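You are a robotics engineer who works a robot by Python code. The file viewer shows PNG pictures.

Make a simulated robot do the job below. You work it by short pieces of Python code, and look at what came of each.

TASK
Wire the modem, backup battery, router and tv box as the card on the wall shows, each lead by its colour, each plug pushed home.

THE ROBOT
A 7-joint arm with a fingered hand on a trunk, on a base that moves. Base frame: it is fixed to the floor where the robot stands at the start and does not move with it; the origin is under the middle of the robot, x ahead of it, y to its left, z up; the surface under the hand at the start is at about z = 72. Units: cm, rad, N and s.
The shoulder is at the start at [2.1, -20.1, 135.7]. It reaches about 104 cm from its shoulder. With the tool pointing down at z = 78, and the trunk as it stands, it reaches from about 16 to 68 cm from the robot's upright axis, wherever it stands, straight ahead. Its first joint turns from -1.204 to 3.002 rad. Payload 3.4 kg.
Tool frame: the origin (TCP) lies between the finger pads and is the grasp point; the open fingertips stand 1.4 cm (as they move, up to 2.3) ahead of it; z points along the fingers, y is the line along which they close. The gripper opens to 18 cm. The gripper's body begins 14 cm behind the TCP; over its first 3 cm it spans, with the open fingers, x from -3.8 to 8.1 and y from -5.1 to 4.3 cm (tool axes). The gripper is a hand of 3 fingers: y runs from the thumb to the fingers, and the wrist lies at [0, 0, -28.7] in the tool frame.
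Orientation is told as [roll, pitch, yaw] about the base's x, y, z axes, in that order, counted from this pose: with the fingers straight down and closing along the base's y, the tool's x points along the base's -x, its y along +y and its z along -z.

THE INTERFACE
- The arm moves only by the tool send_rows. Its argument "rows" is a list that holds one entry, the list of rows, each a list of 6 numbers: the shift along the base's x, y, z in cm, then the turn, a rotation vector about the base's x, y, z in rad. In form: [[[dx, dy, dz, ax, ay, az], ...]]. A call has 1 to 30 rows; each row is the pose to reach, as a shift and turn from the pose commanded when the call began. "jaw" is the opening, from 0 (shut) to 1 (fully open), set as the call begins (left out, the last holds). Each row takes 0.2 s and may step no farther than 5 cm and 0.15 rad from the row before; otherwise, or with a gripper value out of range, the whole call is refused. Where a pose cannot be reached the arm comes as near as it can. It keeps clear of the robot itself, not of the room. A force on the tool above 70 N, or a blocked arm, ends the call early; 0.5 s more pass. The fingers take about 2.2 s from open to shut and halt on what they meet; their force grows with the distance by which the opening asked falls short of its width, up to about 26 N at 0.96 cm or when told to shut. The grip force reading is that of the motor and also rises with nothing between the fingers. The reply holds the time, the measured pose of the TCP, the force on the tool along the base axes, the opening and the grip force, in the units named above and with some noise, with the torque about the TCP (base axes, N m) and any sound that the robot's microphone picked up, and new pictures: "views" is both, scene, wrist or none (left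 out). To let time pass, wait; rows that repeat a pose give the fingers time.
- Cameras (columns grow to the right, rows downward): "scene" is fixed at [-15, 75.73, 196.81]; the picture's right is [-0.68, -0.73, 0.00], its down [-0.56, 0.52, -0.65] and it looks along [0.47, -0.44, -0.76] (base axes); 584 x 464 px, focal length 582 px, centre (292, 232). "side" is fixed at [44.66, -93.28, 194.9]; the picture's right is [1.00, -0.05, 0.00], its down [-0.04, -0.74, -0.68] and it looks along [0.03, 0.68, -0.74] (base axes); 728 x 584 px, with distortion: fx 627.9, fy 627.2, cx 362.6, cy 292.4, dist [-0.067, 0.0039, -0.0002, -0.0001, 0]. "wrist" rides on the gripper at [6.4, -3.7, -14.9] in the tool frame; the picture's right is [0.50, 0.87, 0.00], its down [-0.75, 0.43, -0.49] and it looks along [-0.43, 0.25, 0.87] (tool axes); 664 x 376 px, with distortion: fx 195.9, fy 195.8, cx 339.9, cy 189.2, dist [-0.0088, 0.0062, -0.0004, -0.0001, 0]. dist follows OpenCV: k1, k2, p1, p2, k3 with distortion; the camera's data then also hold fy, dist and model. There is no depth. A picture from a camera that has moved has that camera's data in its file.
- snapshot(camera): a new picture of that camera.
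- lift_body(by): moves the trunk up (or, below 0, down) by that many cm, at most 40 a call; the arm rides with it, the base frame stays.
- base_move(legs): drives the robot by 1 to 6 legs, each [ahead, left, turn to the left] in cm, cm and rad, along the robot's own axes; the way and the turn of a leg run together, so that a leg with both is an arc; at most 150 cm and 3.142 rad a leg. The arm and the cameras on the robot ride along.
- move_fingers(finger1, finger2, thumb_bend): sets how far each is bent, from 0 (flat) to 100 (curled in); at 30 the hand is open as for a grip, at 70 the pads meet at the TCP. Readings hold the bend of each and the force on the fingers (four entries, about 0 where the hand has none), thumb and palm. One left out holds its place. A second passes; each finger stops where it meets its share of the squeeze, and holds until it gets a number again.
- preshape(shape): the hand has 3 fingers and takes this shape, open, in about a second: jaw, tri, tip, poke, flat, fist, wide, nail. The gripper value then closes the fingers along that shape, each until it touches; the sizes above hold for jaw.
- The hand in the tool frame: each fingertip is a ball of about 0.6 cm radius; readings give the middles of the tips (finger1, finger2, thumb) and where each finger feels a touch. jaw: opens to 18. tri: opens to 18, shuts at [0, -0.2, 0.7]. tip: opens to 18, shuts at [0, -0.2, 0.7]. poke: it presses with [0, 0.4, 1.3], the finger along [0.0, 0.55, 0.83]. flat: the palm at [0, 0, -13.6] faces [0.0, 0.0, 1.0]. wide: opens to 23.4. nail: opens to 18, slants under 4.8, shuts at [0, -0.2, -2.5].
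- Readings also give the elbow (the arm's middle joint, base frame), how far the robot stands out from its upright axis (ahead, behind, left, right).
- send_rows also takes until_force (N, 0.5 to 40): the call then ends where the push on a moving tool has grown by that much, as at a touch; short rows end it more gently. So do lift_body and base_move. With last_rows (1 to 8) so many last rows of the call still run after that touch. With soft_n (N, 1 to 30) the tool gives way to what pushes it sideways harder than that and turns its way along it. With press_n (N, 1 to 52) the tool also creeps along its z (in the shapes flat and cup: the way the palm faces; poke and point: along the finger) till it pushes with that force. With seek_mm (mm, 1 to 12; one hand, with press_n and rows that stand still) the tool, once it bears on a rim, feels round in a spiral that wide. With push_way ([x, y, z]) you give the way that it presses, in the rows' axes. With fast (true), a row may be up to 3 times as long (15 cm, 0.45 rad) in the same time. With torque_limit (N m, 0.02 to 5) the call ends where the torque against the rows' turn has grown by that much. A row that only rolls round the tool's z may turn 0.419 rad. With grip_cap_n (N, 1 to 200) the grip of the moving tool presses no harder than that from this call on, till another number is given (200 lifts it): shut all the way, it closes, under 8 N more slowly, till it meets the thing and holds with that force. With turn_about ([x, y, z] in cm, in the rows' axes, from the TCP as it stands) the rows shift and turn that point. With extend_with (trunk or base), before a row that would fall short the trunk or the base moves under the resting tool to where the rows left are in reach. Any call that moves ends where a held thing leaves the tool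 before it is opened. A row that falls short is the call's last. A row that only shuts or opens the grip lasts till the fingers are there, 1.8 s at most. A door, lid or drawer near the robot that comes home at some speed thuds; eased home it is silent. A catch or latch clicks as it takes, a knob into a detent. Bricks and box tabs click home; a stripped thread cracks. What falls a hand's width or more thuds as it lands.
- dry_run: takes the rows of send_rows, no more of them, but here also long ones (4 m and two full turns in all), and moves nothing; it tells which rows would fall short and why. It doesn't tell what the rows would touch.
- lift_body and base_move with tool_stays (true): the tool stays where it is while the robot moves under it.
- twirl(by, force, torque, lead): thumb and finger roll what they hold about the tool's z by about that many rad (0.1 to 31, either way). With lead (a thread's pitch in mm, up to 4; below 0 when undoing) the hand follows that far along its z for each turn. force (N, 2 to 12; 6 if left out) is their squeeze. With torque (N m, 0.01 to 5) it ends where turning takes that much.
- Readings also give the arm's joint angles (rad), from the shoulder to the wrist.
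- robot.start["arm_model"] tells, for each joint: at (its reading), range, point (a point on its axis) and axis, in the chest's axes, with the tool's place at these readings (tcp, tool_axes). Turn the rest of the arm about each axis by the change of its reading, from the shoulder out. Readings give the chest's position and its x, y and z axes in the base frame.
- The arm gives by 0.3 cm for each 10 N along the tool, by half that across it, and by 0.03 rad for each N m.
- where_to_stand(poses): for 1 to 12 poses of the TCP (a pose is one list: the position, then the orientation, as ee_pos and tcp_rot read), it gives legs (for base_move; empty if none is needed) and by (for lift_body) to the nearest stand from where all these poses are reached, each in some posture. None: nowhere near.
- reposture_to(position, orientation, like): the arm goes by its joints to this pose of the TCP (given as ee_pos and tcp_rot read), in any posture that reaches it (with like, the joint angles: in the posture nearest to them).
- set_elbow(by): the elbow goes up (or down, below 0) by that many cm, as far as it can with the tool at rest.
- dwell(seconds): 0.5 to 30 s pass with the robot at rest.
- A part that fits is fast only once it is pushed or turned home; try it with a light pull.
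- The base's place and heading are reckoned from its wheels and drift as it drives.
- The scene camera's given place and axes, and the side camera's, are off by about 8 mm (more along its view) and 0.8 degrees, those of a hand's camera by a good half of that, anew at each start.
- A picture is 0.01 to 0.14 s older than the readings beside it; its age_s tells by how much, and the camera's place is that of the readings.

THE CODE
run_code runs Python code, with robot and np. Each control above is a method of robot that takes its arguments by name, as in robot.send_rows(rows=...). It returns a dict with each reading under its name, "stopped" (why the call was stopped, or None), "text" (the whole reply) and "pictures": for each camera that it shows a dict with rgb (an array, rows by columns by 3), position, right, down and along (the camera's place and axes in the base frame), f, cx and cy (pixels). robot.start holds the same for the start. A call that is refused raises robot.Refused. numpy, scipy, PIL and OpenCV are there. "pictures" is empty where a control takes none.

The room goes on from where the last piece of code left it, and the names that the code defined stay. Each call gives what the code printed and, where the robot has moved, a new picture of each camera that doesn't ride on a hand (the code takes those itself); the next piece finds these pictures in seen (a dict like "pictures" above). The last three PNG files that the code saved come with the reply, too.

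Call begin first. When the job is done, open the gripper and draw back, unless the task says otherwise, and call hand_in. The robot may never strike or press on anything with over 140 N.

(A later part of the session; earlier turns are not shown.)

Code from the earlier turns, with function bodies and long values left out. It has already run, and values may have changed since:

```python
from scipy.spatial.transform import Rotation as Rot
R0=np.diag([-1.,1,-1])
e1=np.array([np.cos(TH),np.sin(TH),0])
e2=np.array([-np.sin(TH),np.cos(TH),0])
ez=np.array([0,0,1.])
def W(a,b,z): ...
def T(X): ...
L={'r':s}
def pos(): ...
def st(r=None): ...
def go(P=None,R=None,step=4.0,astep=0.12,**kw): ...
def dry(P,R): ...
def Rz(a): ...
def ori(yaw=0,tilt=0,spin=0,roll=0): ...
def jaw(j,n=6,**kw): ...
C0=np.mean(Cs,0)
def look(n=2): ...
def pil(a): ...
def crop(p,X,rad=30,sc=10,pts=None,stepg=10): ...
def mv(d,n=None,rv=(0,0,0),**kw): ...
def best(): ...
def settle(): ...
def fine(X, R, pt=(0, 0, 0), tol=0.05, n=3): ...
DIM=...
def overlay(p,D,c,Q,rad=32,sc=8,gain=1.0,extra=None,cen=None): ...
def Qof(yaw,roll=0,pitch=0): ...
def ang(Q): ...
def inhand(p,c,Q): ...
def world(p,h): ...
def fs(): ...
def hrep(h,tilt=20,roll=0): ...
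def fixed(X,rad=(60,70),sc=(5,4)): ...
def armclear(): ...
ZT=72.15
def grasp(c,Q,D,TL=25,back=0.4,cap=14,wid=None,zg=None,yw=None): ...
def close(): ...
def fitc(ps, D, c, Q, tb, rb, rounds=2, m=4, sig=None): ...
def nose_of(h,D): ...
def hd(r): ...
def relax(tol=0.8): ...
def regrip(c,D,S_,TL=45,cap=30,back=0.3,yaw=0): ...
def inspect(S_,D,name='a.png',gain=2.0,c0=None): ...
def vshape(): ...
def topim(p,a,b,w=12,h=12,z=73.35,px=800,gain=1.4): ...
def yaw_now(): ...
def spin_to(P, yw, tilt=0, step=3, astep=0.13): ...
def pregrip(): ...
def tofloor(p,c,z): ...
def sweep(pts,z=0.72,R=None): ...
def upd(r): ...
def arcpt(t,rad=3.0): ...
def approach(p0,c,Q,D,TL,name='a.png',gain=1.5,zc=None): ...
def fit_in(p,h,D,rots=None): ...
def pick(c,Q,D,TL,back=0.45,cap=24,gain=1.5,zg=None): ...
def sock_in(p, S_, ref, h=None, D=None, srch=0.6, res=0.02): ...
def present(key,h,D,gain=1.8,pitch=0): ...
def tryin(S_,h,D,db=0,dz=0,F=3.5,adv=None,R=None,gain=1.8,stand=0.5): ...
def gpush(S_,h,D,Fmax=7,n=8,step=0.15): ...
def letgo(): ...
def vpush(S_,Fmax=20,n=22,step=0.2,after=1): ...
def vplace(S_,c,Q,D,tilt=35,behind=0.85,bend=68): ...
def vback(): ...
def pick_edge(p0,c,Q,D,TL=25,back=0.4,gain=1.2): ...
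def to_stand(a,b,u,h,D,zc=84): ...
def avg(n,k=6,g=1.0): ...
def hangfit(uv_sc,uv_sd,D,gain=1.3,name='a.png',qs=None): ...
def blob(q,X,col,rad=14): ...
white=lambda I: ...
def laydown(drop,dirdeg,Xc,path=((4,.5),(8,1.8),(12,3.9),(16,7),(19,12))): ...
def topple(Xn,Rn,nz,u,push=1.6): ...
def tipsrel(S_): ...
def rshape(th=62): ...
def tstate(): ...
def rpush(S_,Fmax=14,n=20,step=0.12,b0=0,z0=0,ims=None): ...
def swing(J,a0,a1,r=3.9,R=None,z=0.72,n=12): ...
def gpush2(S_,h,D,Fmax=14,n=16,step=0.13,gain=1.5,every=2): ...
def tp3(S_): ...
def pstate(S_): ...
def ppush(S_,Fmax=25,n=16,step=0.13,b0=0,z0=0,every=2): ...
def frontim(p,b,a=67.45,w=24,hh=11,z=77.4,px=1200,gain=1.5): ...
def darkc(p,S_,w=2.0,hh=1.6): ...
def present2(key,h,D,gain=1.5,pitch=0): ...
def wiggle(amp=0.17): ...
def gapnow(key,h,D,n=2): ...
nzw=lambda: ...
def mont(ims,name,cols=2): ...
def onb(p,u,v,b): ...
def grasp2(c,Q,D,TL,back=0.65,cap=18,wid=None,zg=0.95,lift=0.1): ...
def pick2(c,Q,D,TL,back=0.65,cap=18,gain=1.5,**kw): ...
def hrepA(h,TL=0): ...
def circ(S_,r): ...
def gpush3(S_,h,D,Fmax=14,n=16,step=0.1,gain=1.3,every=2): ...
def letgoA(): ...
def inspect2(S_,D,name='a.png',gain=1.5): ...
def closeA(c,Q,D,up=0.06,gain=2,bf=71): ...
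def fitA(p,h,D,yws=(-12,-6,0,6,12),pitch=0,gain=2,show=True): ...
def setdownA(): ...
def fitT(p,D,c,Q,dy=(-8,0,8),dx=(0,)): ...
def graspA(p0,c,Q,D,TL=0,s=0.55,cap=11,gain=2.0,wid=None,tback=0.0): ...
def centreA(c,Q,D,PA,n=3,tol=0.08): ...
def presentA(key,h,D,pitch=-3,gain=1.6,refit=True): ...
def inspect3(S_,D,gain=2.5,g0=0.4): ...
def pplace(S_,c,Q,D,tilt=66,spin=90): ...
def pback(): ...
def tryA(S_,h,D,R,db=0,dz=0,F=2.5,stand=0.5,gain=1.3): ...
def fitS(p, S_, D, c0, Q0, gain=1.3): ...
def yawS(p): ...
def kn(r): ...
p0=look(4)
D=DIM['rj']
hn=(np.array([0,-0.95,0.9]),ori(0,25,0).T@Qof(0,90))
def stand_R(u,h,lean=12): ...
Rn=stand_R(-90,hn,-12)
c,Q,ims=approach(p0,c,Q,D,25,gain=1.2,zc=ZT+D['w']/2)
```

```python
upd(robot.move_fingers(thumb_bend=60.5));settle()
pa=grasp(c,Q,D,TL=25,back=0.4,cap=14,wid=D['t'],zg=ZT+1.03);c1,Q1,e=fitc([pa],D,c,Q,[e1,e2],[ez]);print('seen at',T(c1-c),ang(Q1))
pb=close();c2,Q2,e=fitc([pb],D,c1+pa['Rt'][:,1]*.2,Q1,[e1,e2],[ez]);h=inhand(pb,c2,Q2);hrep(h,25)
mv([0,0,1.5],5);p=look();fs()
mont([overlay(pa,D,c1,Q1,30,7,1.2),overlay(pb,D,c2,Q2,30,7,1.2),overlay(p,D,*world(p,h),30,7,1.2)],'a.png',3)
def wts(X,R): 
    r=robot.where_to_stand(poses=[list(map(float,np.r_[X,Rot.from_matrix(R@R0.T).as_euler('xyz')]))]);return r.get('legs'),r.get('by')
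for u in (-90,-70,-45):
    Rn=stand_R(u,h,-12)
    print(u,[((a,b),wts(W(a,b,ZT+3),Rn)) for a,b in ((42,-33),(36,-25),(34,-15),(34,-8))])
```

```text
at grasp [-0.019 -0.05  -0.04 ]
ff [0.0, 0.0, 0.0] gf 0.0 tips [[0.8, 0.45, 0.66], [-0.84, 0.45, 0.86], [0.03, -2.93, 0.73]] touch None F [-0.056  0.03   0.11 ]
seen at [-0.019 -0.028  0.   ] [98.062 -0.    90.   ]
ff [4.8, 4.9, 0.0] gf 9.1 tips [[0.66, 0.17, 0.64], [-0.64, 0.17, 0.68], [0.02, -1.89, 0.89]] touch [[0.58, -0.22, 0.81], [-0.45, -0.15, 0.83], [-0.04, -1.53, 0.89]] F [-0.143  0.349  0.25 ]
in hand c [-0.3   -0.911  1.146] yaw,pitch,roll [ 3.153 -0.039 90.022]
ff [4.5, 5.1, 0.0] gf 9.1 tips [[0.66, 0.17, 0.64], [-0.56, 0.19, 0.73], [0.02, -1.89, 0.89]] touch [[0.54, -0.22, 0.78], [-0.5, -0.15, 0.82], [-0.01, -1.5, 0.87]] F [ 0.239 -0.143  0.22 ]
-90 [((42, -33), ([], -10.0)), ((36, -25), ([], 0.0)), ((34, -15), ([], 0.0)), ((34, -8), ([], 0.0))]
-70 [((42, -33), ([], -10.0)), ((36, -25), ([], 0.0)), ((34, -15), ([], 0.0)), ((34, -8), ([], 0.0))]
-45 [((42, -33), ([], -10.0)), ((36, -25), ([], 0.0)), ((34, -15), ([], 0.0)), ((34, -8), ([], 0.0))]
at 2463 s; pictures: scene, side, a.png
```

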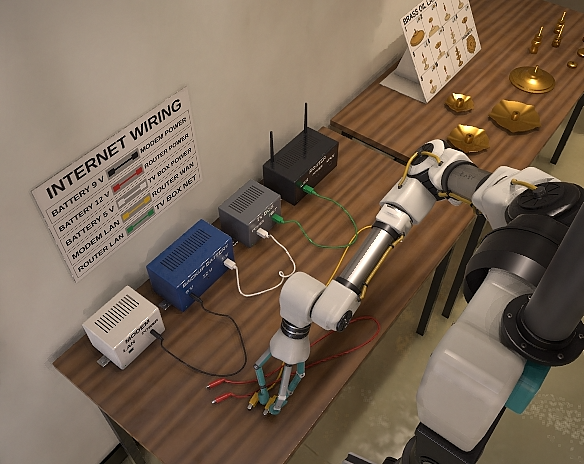

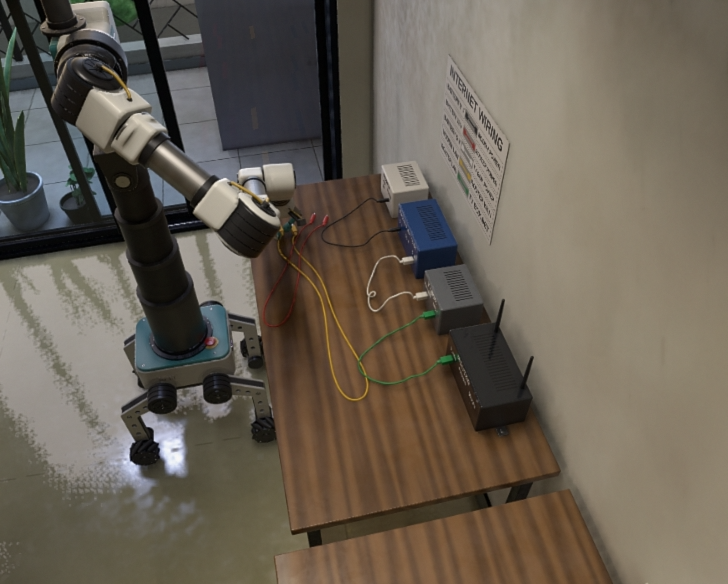

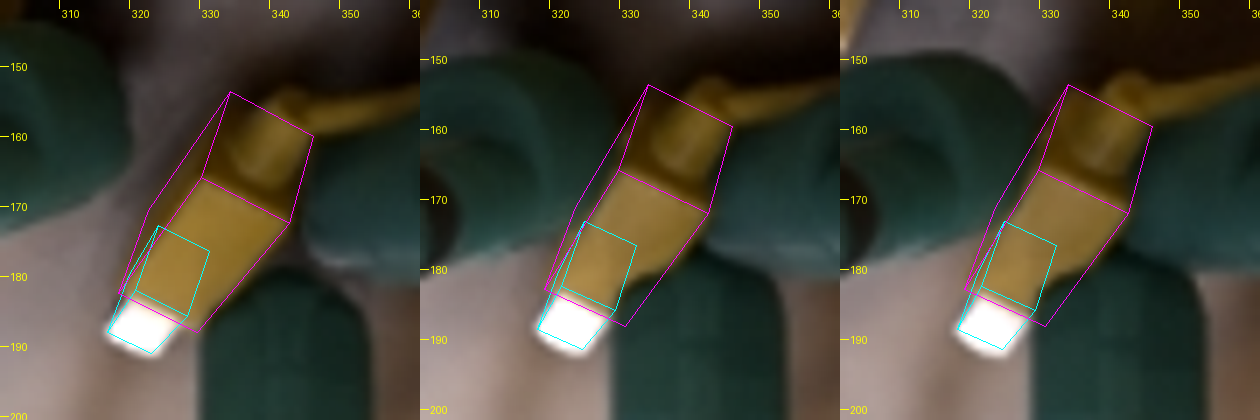

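```python
go(W(35,34,82),ori(98,10,0),step=1.5)
go(W(35,26,86),ori(50,0,0),step=1.5,astep=.1);go(W(35,16,88),ori(0,0,0),step=1.5,astep=.1);fs()
ims=fixed(pos(),(90,110),(3,2.5))
go(W(34,2,86),ori(-45,0,0),step=1.5,astep=.1);go(W(33,-12,84),ori(-90,0,0),step=1.5,astep=.1);go(W(35,-25,83),ori(-130,0,0),step=1.5,astep=.1);settle();fs();st();armclear()
p=look();ims+=[pil(p['rgb']*1.2),overlay(p,D,*world(p,h),30,7,1.2)];mont(ims,'a.png',2)
```

```text
ff [4.4, 5.3, 0.1] gf 9.3 tips [[0.66, 0.17, 0.64], [-0.56, 0.19, 0.73], [0.02, -1.89, 0.89]] touch [[0.64, -0.16, 0.83], [-0.44, -0.19, 0.82], [-0.04, -1.61, 0.89]] F [ 0.326 -0.462  0.2  ]
ff [4.5, 5.3, 0.1] gf 9.6 tips [[0.51, 0.06, 0.69], [-0.56, 0.19, 0.73], [0.02, -1.89, 0.89]] touch [[0.63, -0.19, 0.81], [-0.53, -0.2, 0.78], [-0.05, -1.53, 0.96]] F [ 0.2   -0.014 -0.37 ]
t 2477.9 T [ 35.052 -24.849  82.98 ] rpy [0.0, -0.007, -2.094] F [ 0.506 -0.595 -0.4  ] w 0.71 gf 9.6 stop None q [0.799, 1.518, -1.421, 1.784, 1.363, -0.981, 1.019]
arm clear: table 34.9 wall 42.8 elbow [  4.332 -23.804 132.603]
at 2479 s; pictures: scene, side, a.png
```

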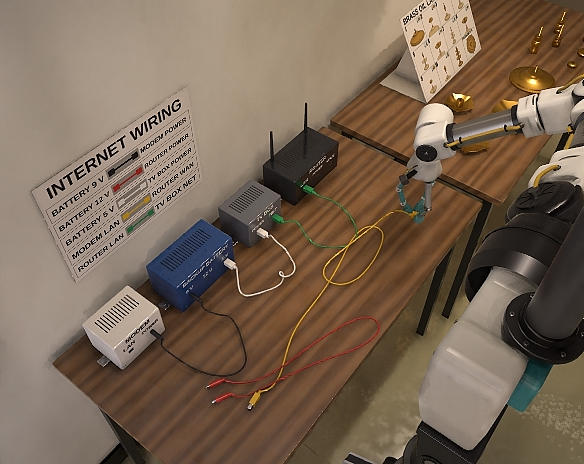

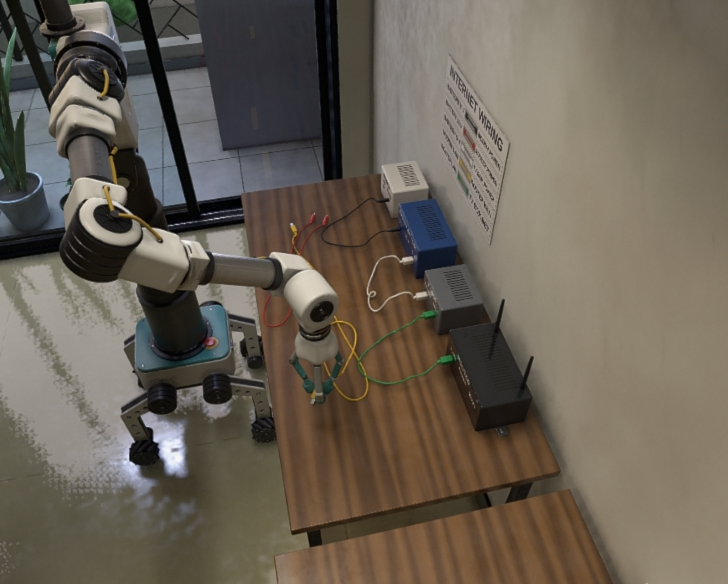

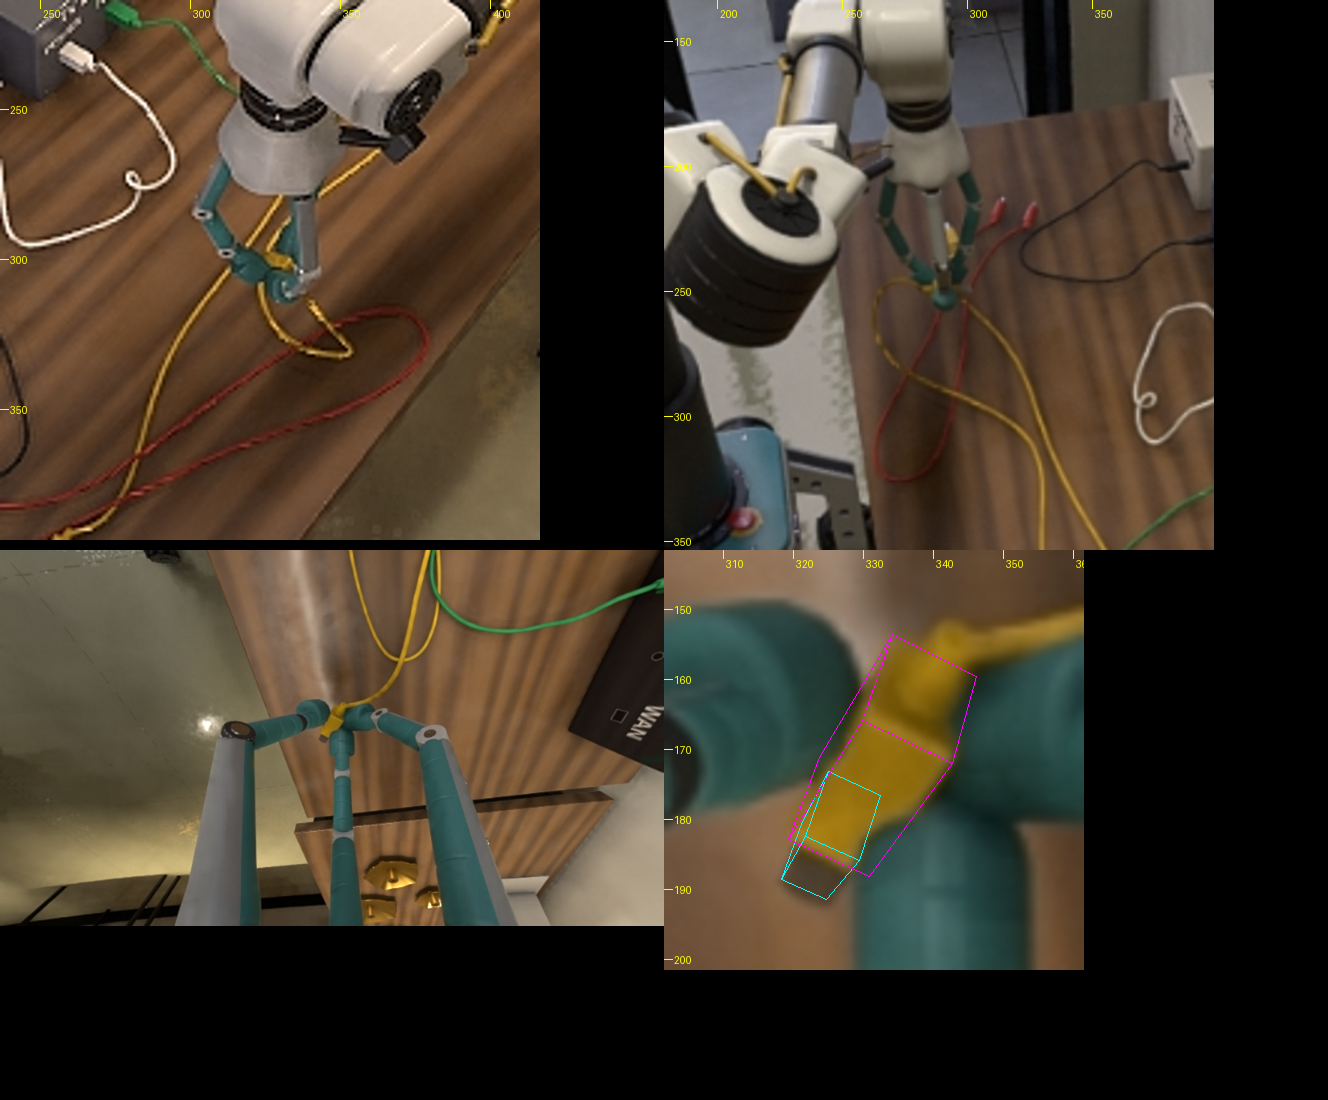

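```python
u=-10;Rn=stand_R(u,h,12);nz=nose_of(h,D);Xn=W(35,-27,ZT);print(wts(Xn+ez*3,Rn))
go(W(35,-26,83),ori(-160,0,0),step=1.5,astep=.09);go(W(35,-26,83),ori(-190,0,0),step=1.5,astep=.09);st()
go(W(35,-26,82),ori(u-180,-35,0),step=1.5,astep=.08);armclear();st()
dry(Xn+ez*4-Rn@nz,Rn)
p=look();mont(fixed(pos(),(50,60),(5,4))+[pil(p['rgb']*1.2)],'a.png',3)
```

```text
([], 0.0)
t 2482.2 T [ 34.942 -26.017  82.97 ] rpy [0.003, -0.002, 3.139] F [0.133 0.18  0.9  ] w 0.71 gf 9.4 stop None q [0.759, 1.522, -1.377, 1.758, 1.388, -0.976, 2.03]
arm clear: table 99.0 wall 59.2 elbow [ -8.156 -22.965 130.506]
t 2486.8 T [ 34.977 -25.871  82.11 ] rpy [-0.001, 0.611, 3.141] F [ 0.004  0.608 -0.8  ] w 0.66 gf 8.8 stop None q [1.62, 1.843, -2.567, 1.878, 0.016, -0.258, 3.028]
every row is in reach
fingertips at the last pose, as now bent (base frame): [[39.2, -21.0, 79.8], [38.7, -21.1, 78.8], [39.1, -19.1, 78.8]]
at 2488 s; pictures: scene, side, a.png
```

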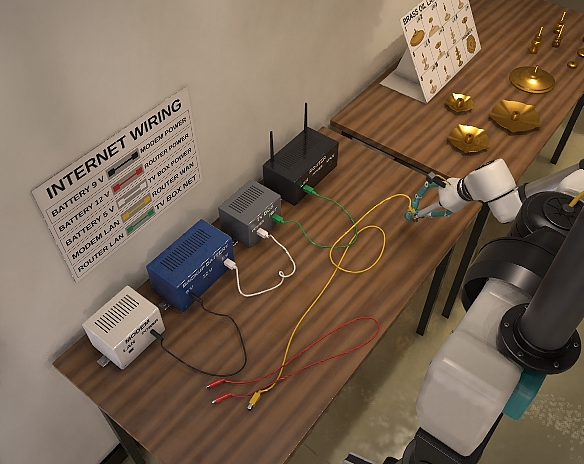

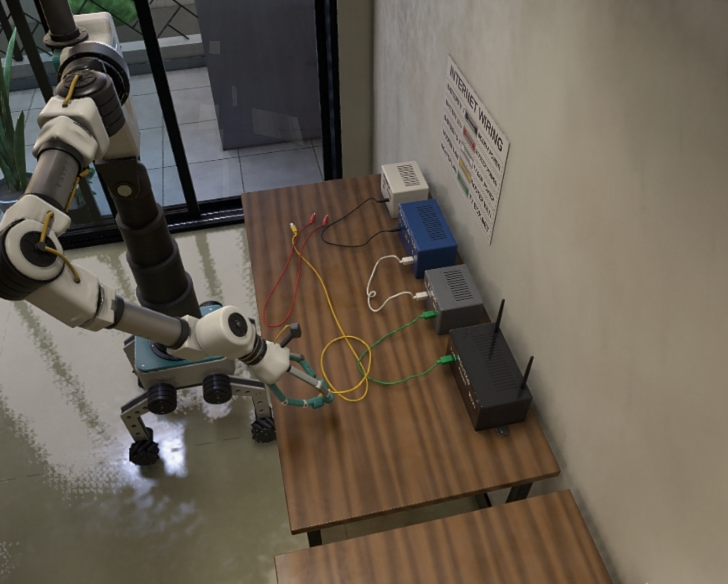

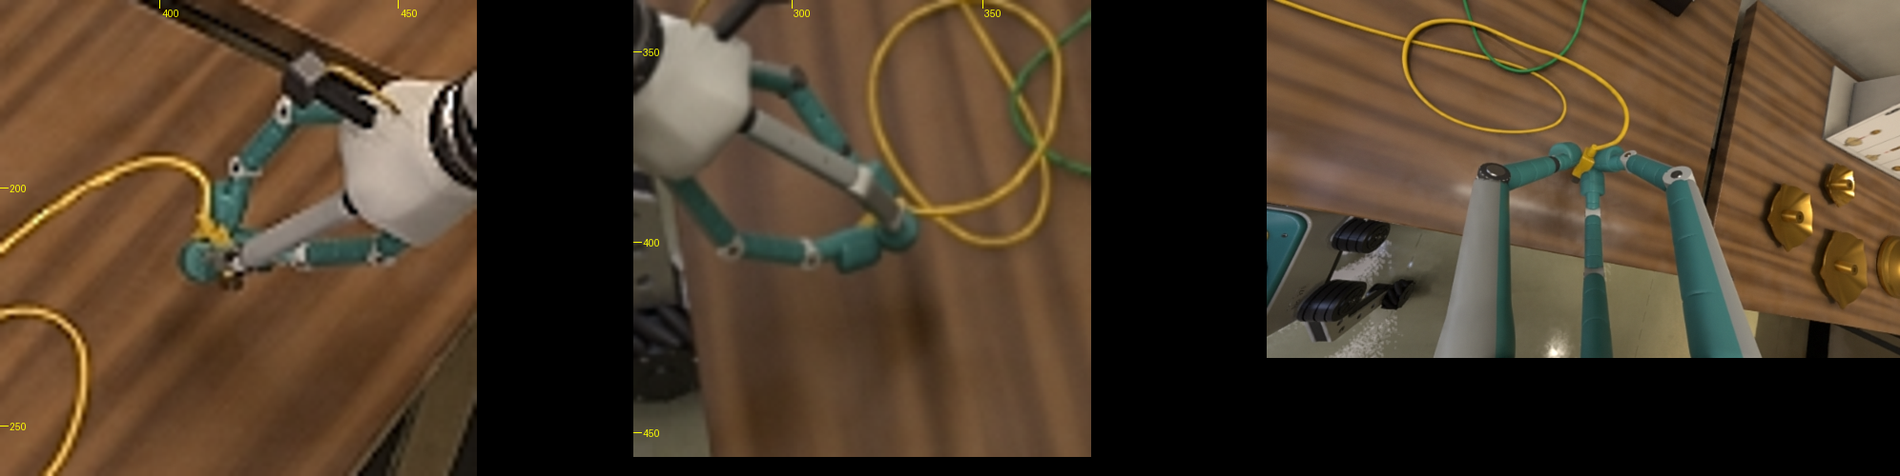

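```python
print([j['range'] for j in robot.start['arm_model']['joints']] if 'joints' in robot.start['arm_model'] else robot.start['arm_model'].keys())
go(Xn+ez*4-Rn@nz,Rn,step=1,astep=.06);settle();st();armclear();fs()
p=look();mont(fixed(pos(),(50,60),(5,4))+[pil(p['rgb']*1.2),overlay(p,D,*world(p,h),30,7,1.2)],'a.png',2)
```

```text
dict_keys(['at', 'range', 'point', 'axis', 'slides', 'tcp', 'tool_axes'])
t 2491.7 T [ 34.113 -27.173  79.38 ] rpy [0.345, 1.112, -2.839] F [ 0.211 -0.544 -0.5  ] w 0.63 gf 8.5 stop None q [2.164, 2.588, -2.578, 2.066, 0.164, -0.133, 2.073]
arm clear: table 99.0 wall 69.3 elbow [-24.006  -6.824 101.304]
ff [4.3, 4.9, 0.0] gf 8.5 tips [[0.58, 0.13, 0.7], [-0.61, 0.09, 0.66], [0.02, -1.89, 0.89]] touch [[0.58, -0.22, 0.83], [-0.38, -0.22, 0.76], [-0.08, -1.53, 0.91]] F [ 0.409 -0.335 -0.24 ]
at 2493 s; pictures: scene, side, a.png
```

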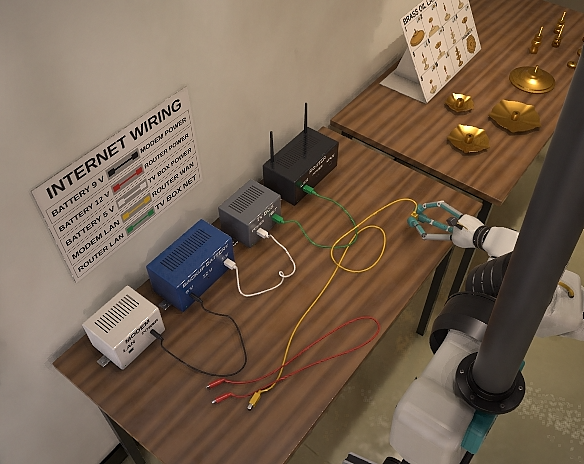

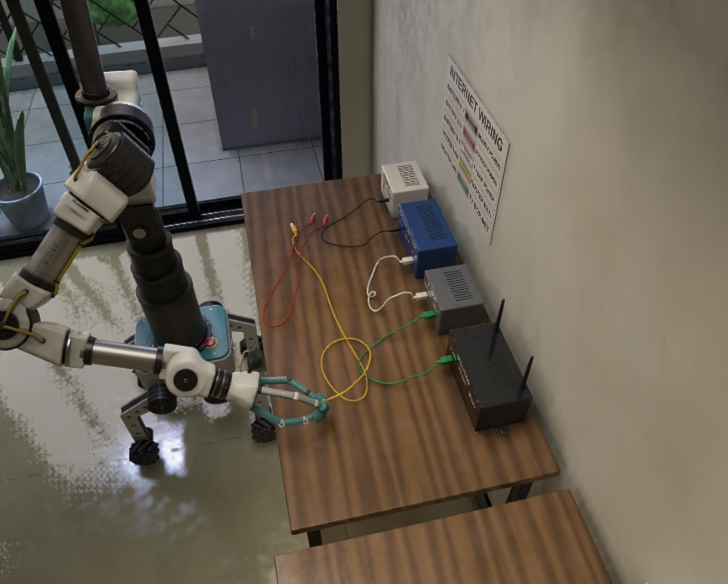

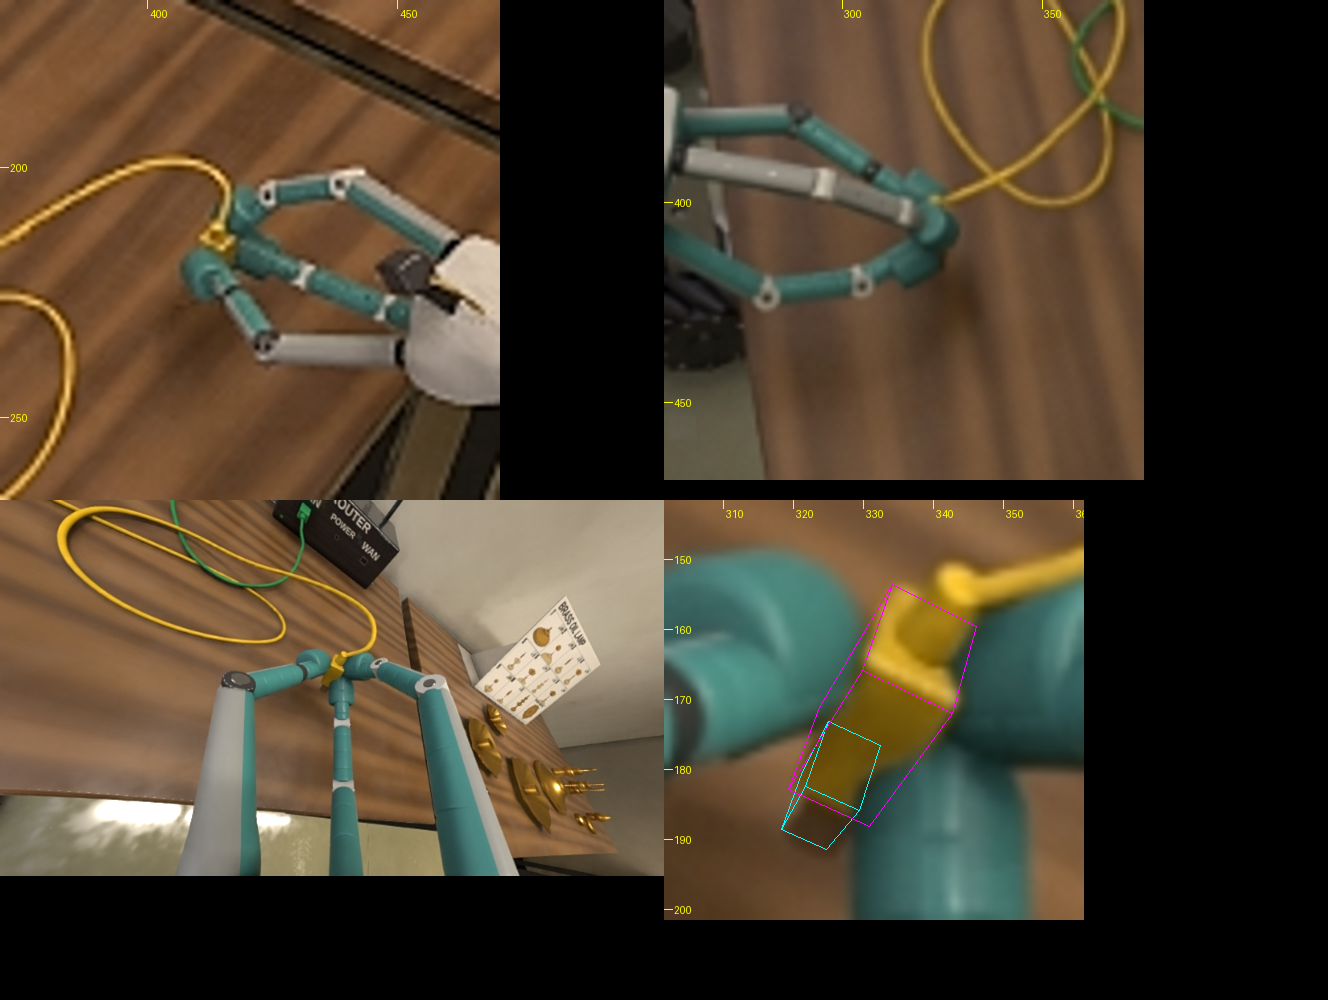

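```python
ims=topple(Xn,Rn,nz,u);st()
mont(ims+fixed(Xn,(40,48),(5,4)),'a.png',3)
```

```text
False nose [ 35.07  -26.873  72.085]
ff [4.6, 5.5, 0.0] gf 9.3 tips [[0.73, 0.03, 0.73], [-0.42, 0.09, 0.67], [0.02, -1.89, 0.89]] touch [[0.59, -0.2, 0.81], [-0.35, -0.24, 0.72], [0.08, -1.49, 0.86]] F [-0.371  0.145  0.72 ]
arm clear: table 99.0 wall 72.3 elbow [-25.731  -6.924 102.911]
t 2510.2 T [ 30.51 -25.82  76.51] rpy [0.306, 1.07, -2.836] F [0.364 0.343 0.1  ] w 5.81 gf 0.1 stop None q [2.016, 2.585, -2.529, 2.054, -0.176, 0.005, 2.459]
at 2510 s; pictures: scene, side, a.png
```

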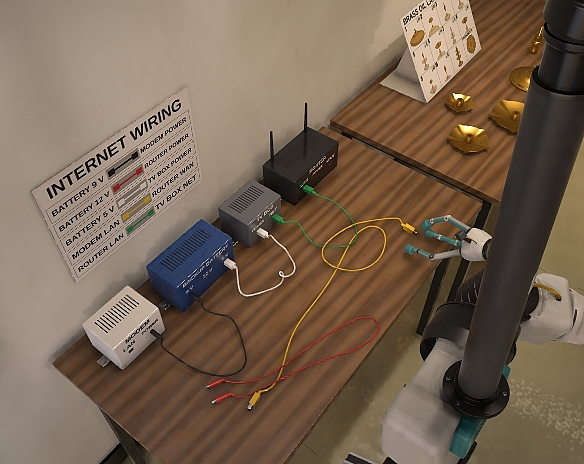

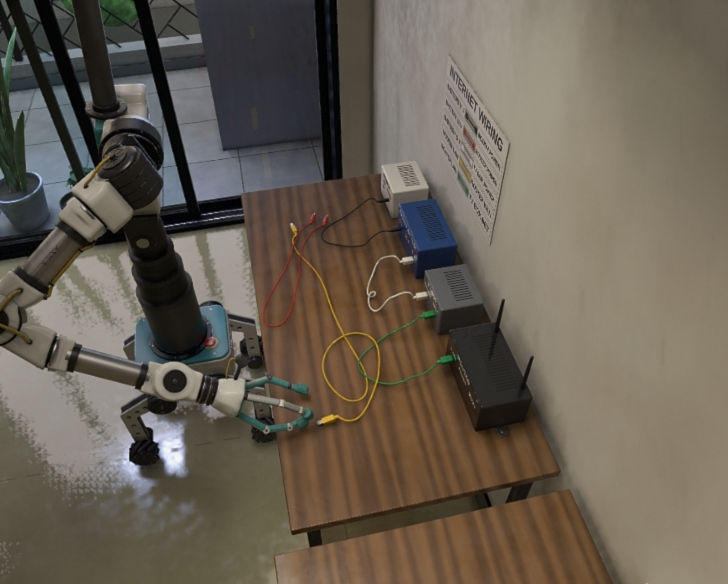

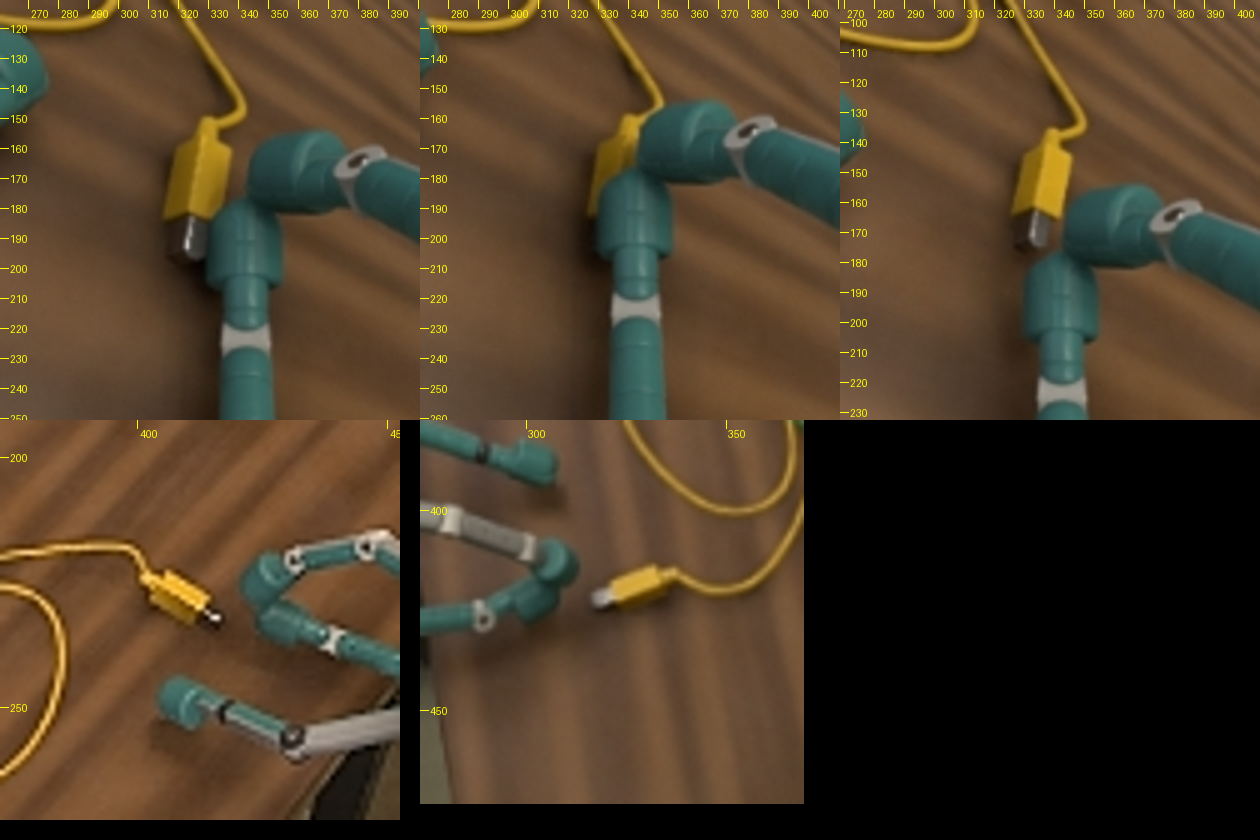

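```python
go(pos()+ez*7,step=1.5);go(W(35,-26,83),ori(-170,-30,0),step=1.5,astep=.08);go(W(36,-26,81),ori(-150,0,0),step=1.5,astep=.08);jaw(0.45,4);st();armclear()
print(L['r'].get('chest position'),[k for k in L['r']])
p0=look(4);go(W(37,-26,80),ori(-90,0,0),step=1.5,astep=.1);p1=look(4);st()
mont([topim(p0,38,-24,14,14,72.9,600,1.4),topim(p1,38,-24,14,14,72.9,600,1.4)],'a.png',2)
```

```text
GO! None err [-1.52 -0.02  0.28] time_s: 2511.9
ee_pos: [32.94, -20.27, 83.79]
tcp_rot: [0.314, 1.065, -2.838]
force: [-0.9, -0.5, -0.3]
wrist_torque: [-0.01, -0.02, 0.01]
gripper_width: 5.81
gripper_force: 0.1
shape: fingers
bend: [70.0, 70.0, 42.0]
finger forces: [0.0, 0.0, 0.0, 0.1, 0.1, 0.0]
fingertips: [[0.59, 0.4, 0.73], [-0.
t 2518.9 T [ 35.884 -25.906  81.03 ] rpy [0.002, 0.003, -2.449] F [ 0.578  0.408 -0.2  ] w 8.04 gf 0.0 stop None q [1.768, 1.487, -2.419, 1.744, 1.45, -0.92, 1.337]
arm clear: table 33.2 wall 42.0 elbow [  6.071 -23.791 132.157]
[-6.77, 33.01, 133.48] ['stopped', 'text', 'time_s', 'ee_pos', 'tcp_rot', 'force', 'mean force', 'wrist_torque', 'gripper_width', 'gripper_force', 'shape', 'bend', 'finger forces', 'fingertips', 'joint angles', 'elbow', "joints allow a turn about the tool's z of", 'trunk travel left (down, up)', 'robot x, y, heading', 'stands out', 'chest position', 'chest axes', 'pictures']
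t 2523.6 T [ 37.014 -26.182  80.21 ] rpy [-0.005, 0.003, -1.402] F [ 0.235  0.771 -0.5  ] w 8.04 gf 0.0 stop None q [1.677, 1.438, -2.356, 1.693, 1.484, -0.892, 0.276]
at 2524 s; pictures: scene, side, a.png
```

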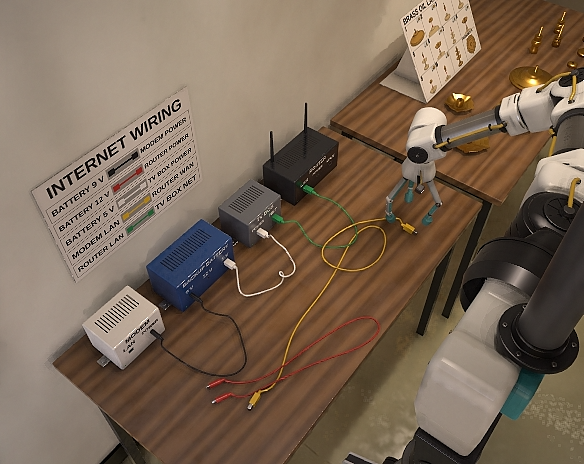

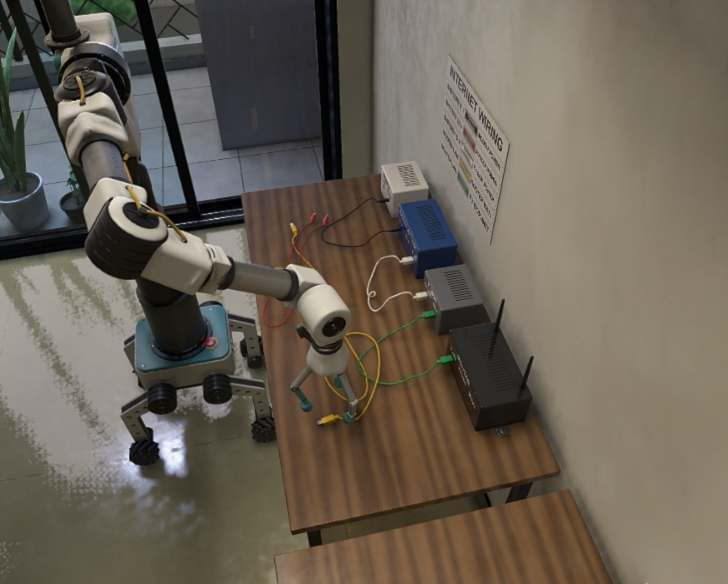

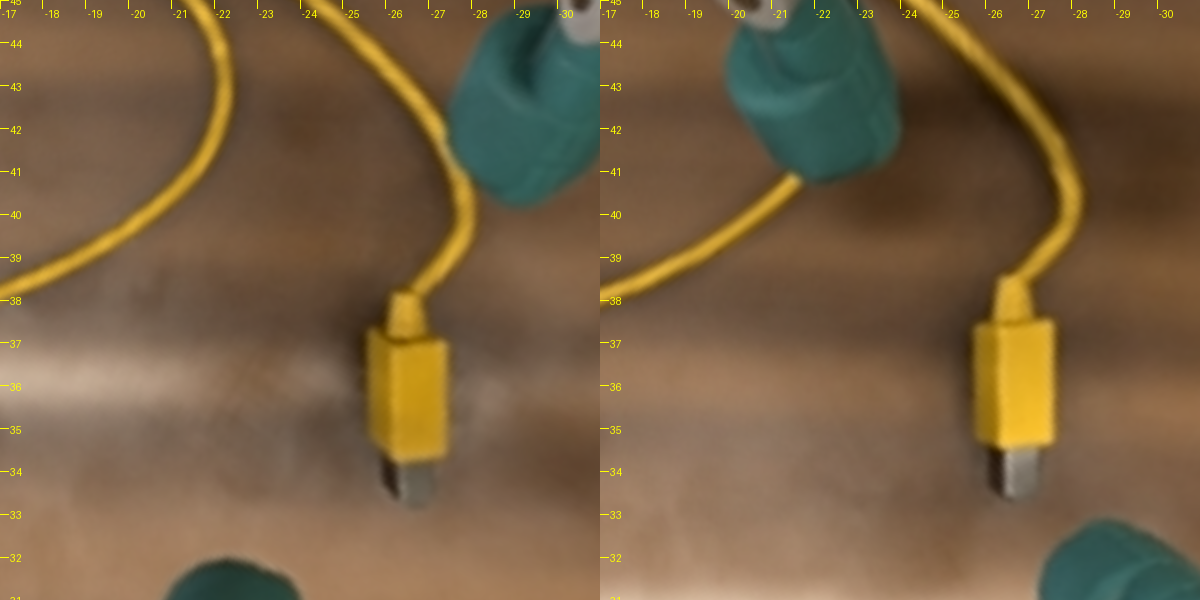

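```python
c,Q,e=fitc([p0,p1],D,W(35.9,-26.4,ZT+D['w']/2),Qof(180,90),[e1,e2],[ez]);print(T(c),ang(Q),e)
go(W(36,-26,82),ori(-90,0,0));upd(robot.preshape(shape='poke'));settle();PKt=np.array(L['r']['fingertips'][2]);print(L['r']['fingertips'])
# finger near upright, hand leaning toward the robot's left so the camera sees the plug
R=ori(-90,25,90);print(wts(c+ez*3,R),'finger dir',T(R@np.array([0,.55,.83])),'cam',T(R@C0))
go(c+ez*4.5-R@PKt,R,step=1.5,astep=.1);st();armclear();p=look(3)
c1,Q1,e=fitT(p,D,c,Q,(-4,0,4));print(T(c1),ang(Q1),e)
mont([overlay(p,D,c1,Q1,40,6,1.3),pil(p['rgb']*1.2)]+fixed(c,(40,48),(5,4)),'a.png',2)
```

```text
[ 35.864 -26.583  72.925] [-179.113    0.      90.   ] 10.449857529436471
[[1.43, 0.79, -4.58], [-1.45, 0.73, -4.56], [0.01, 0.03, 0.71]]
([], 0.0) finger dir [ 0.     0.148 -0.985] cam [-6.386  2.995 15.08 ]
t 2530.4 T [ 36.008 -26.364  78.07 ] rpy [-0.433, 0.002, 0.166] F [ 0.411  0.03  -0.4  ] w 0.01 gf 0.1 stop None q [1.529, 1.333, -2.435, 1.868, 0.817, -1.049, -0.618]
arm clear: table 25.5 wall 41.9 elbow [ 11.382 -22.522 130.555]
[ 36.017 -26.519  72.925] [-176.71    0.     90.  ] 15.905081530167264
at 2531 s; pictures: scene, side, a.png
```

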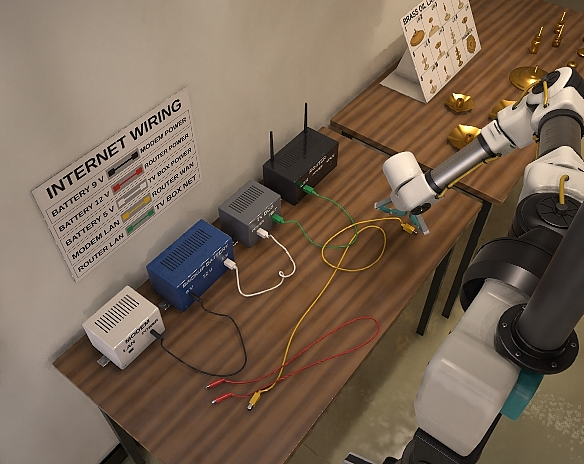

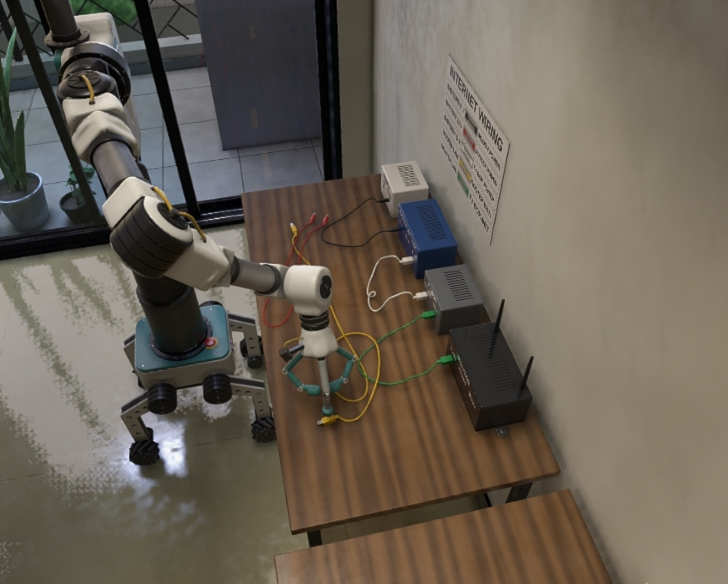

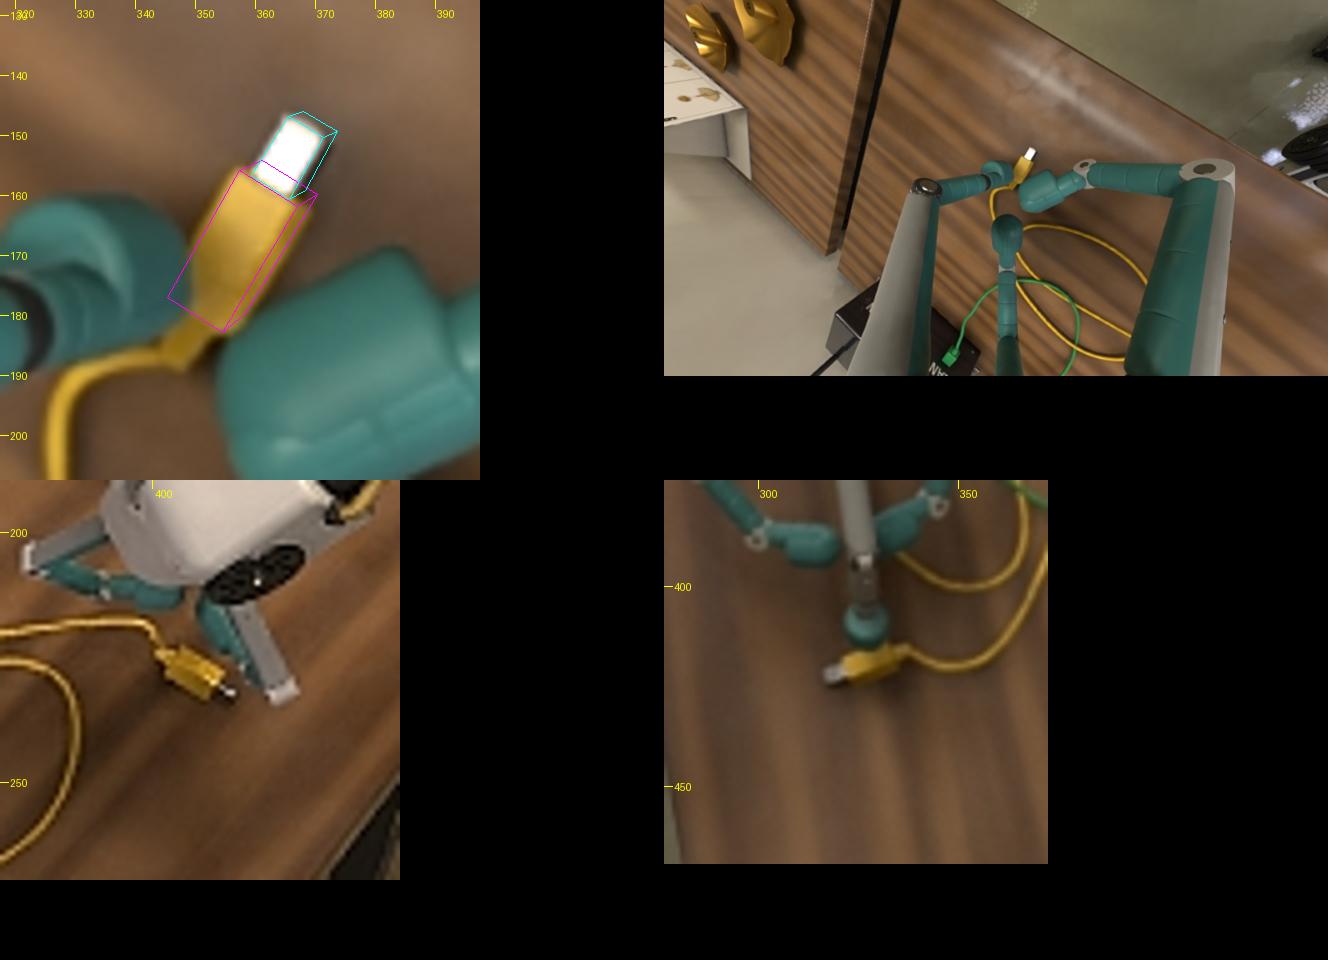

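```python
def tipnow():
    P,Rt=best();return P+Rt@np.array(L['r']['fingertips'][2])
def rollover(c,dirv,R,d0=0.3,N=2.0,gain=1.3,ths=(15,30,45,60,75,90)):
    PKt=np.array(L['r']['fingertips'][2]);piv=c+dirv*0.6;piv[2]=ZT
    def path(th):
        t=np.radians(th);d=d0+0.6*t;return piv+dirv*(-d*np.cos(t)+2.15*np.sin(t))+ez*(d*np.sin(t)+2.15*np.cos(t))
    fine(path(0)+ez*0.5,R,PKt,n=3);ims=[]
    for k in range(14):
        mv(-ez*0.08,1);r=settle();f=r['finger forces'][4]
        if f>N*0.5: break
    print('touch',T(tipnow()-path(0)),f);prev=0
    for th in ths:
        dz=np.clip((f-N)*0.03,-0.06,0.15);mv(path(th)-path(prev)+ez*dz,3);prev=th;r=settle();f=r['finger forces'][4]
        print(th,np.round(T(tipnow()-path(th)),2),'f',f,'F',np.round(T(r['mean force']),1),r.get('touch'));p=look(1);ims.append(crop(dict(p,rgb=p['rgb']*gain),c+dirv*.6,36,5))
    return ims
ims=rollover((c+c1)/2,e2,R,d0=0.35);mont(ims+fixed(c,(30,36),(6,5)),'a.png',4)
```

```text
touch [ 0.128  0.048 -0.169] 2.7
15 [ 0.13  0.01 -0.04] f 0.2 F [ 0.5 -0.4  0.6] None
30 [ 0.14 -0.05 -0.15] f 2.2 F [ 0.6 -0.4  1.8] [None, None, [-0.02, -0.21, 1.49]]
45 [ 0.06  0.04 -0.04] f 3.8 F [-0.2  0.5  2.9] [None, None, [-0.37, -0.13, 1.44]]
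60 [0.03 0.03 0.02] f 2.3 F [-0.2  1.4  2.3] [None, None, [-0.4, -0.02, 1.37]]
75 [ 0.04 -0.1  -0.2 ] f 0.1 F [-0.2  0.3 -0. ] None
90 [-0.02 -0.01 -0.14] f 0.0 F [-0.4 -0.3 -0.3] None
at 2558 s; pictures: scene, side, a.png
```

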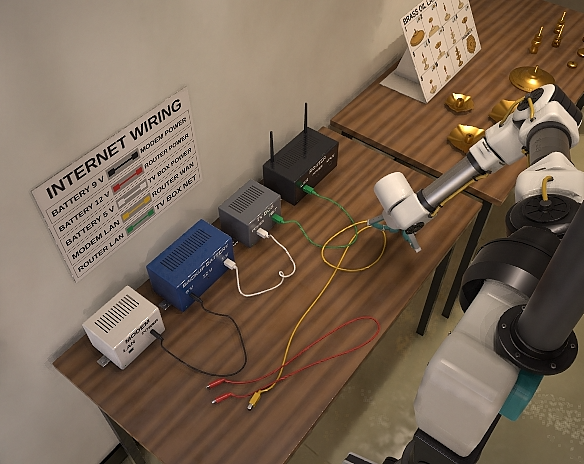

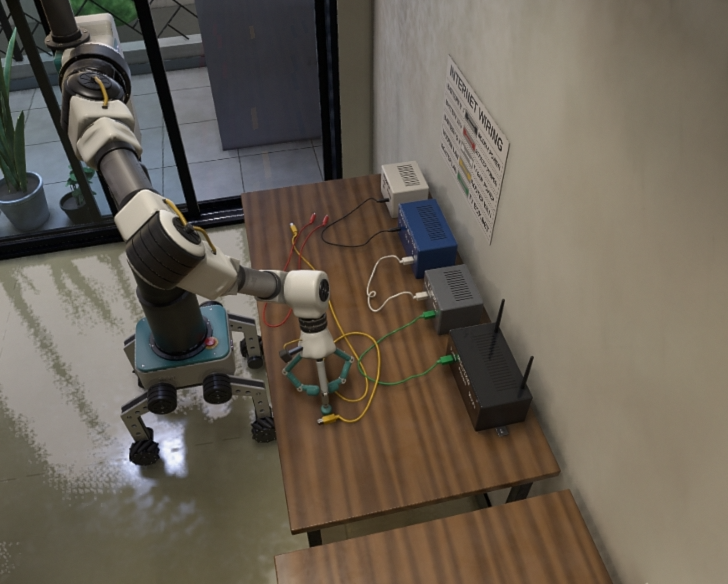

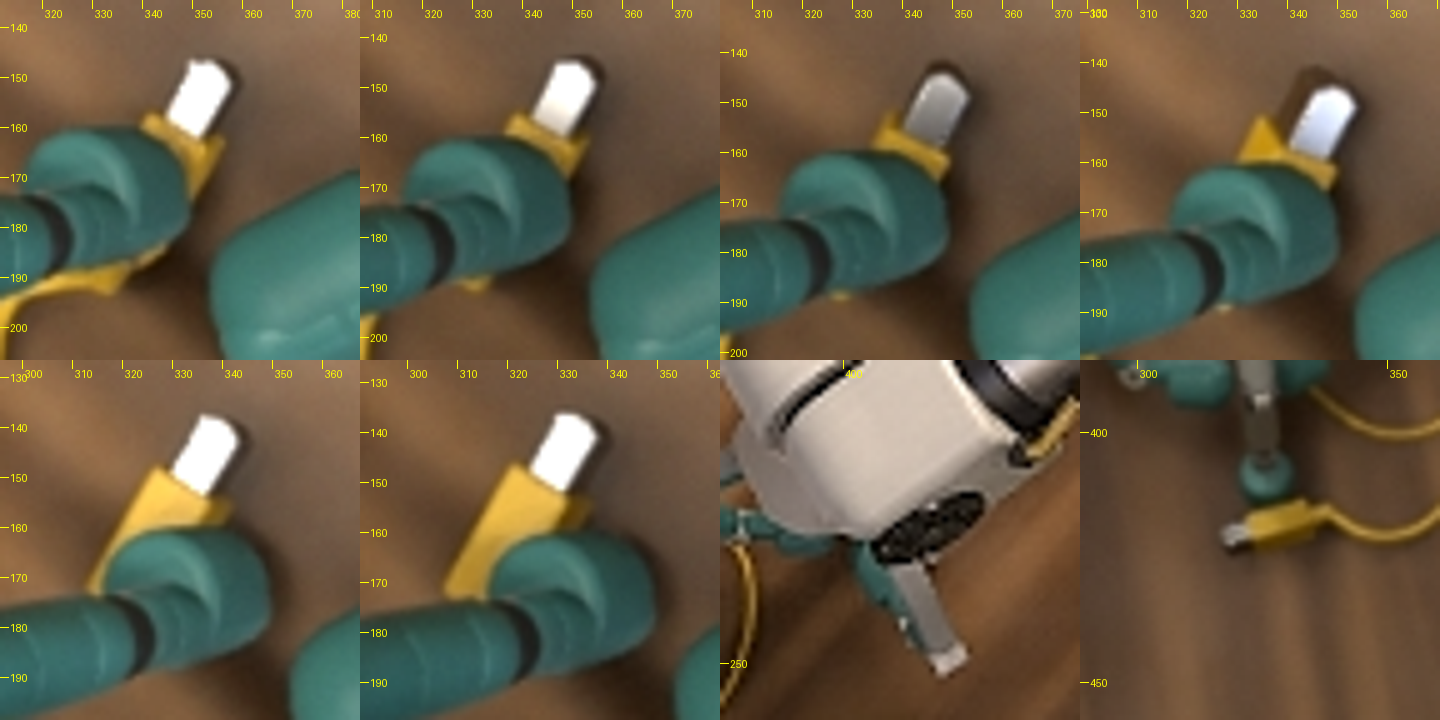

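```python
mv(ez*1.6+e2*.3,4);p=look(3);c,Q,e=fitT(p,D,c,Q,(-4,0,4),(-.2,0,.2));print(T(c),ang(Q),e);ims=[overlay(p,D,c,Q,36,5,1.3)]
def rollover(c,dirv,R,d0=0.55,N=3.0,gain=1.3,n=7,step=0.3):
    PKt=np.array(L['r']['fingertips'][2]);piv=c+dirv*0.6;piv[2]=ZT;X=piv-dirv*d0+ez*2.15
    fine(X+ez*0.5,R,PKt,n=3);ims=[]
    for k in range(14):
        mv(-ez*0.08,1);r=settle();f=r['finger forces'][4]
        if f>1: break
    print('touch',T(tipnow()-X),f)
    for k in range(n):
        r=mv(dirv*step,6,press_n=N,push_way=[0,0,-1]);r=settle();f=r['finger forces'][4];t=tipnow()-piv
        print(k,'x %.2f z %.2f'%(t@dirv,t[2]),'f',f,'F',np.round(T(r['mean force']),1),r.get('touch'));p=look(1);ims.append(crop(dict(p,rgb=p['rgb']*gain),c+dirv*.6,36,5))
        if t[2]<1.3: break
    return ims
ims+=rollover(c,e2,R,d0=0.6,n=7);mont(ims,'a.png',4)
```

```text
[ 36.098 -26.266  72.925] [178.707   0.     90.   ] 11.715204531795958
touch [ 0.153 -0.243 -0.175] 2.9
0 x -0.69 z 1.96 f 4.5 F [-0.2 -1.4  4.3] [None, None, [0.06, -0.22, 1.51]]
1 x -0.12 z 1.99 f 3.1 F [-1.   0.4  3.5] [None, None, [0.11, 0.02, 1.51]]
2 x -0.06 z 2.01 f 3.9 F [-0.2 -1.2  3.8] [None, None, [0.08, -0.23, 1.52]]
3 x 0.41 z 2.07 f 1.8 F [-0.3 -0.5  2.2] [None, None, [0.04, 0.05, 1.38]]
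4 x 0.72 z 2.17 f 3.1 F [0.2 0.  2.6] [None, None, [-0.04, -0.13, 1.41]]
5 x 1.15 z 1.85 f 3.7 F [-0.7  1.2  3. ] [None, None, [-0.11, -0.06, 1.54]]
6 x 1.25 z 1.94 f 1.8 F [-0.1  0.7  1.3] [None, None, [-0.08, -0.04, 1.51]]
at 2599 s; pictures: scene, side, a.png
```

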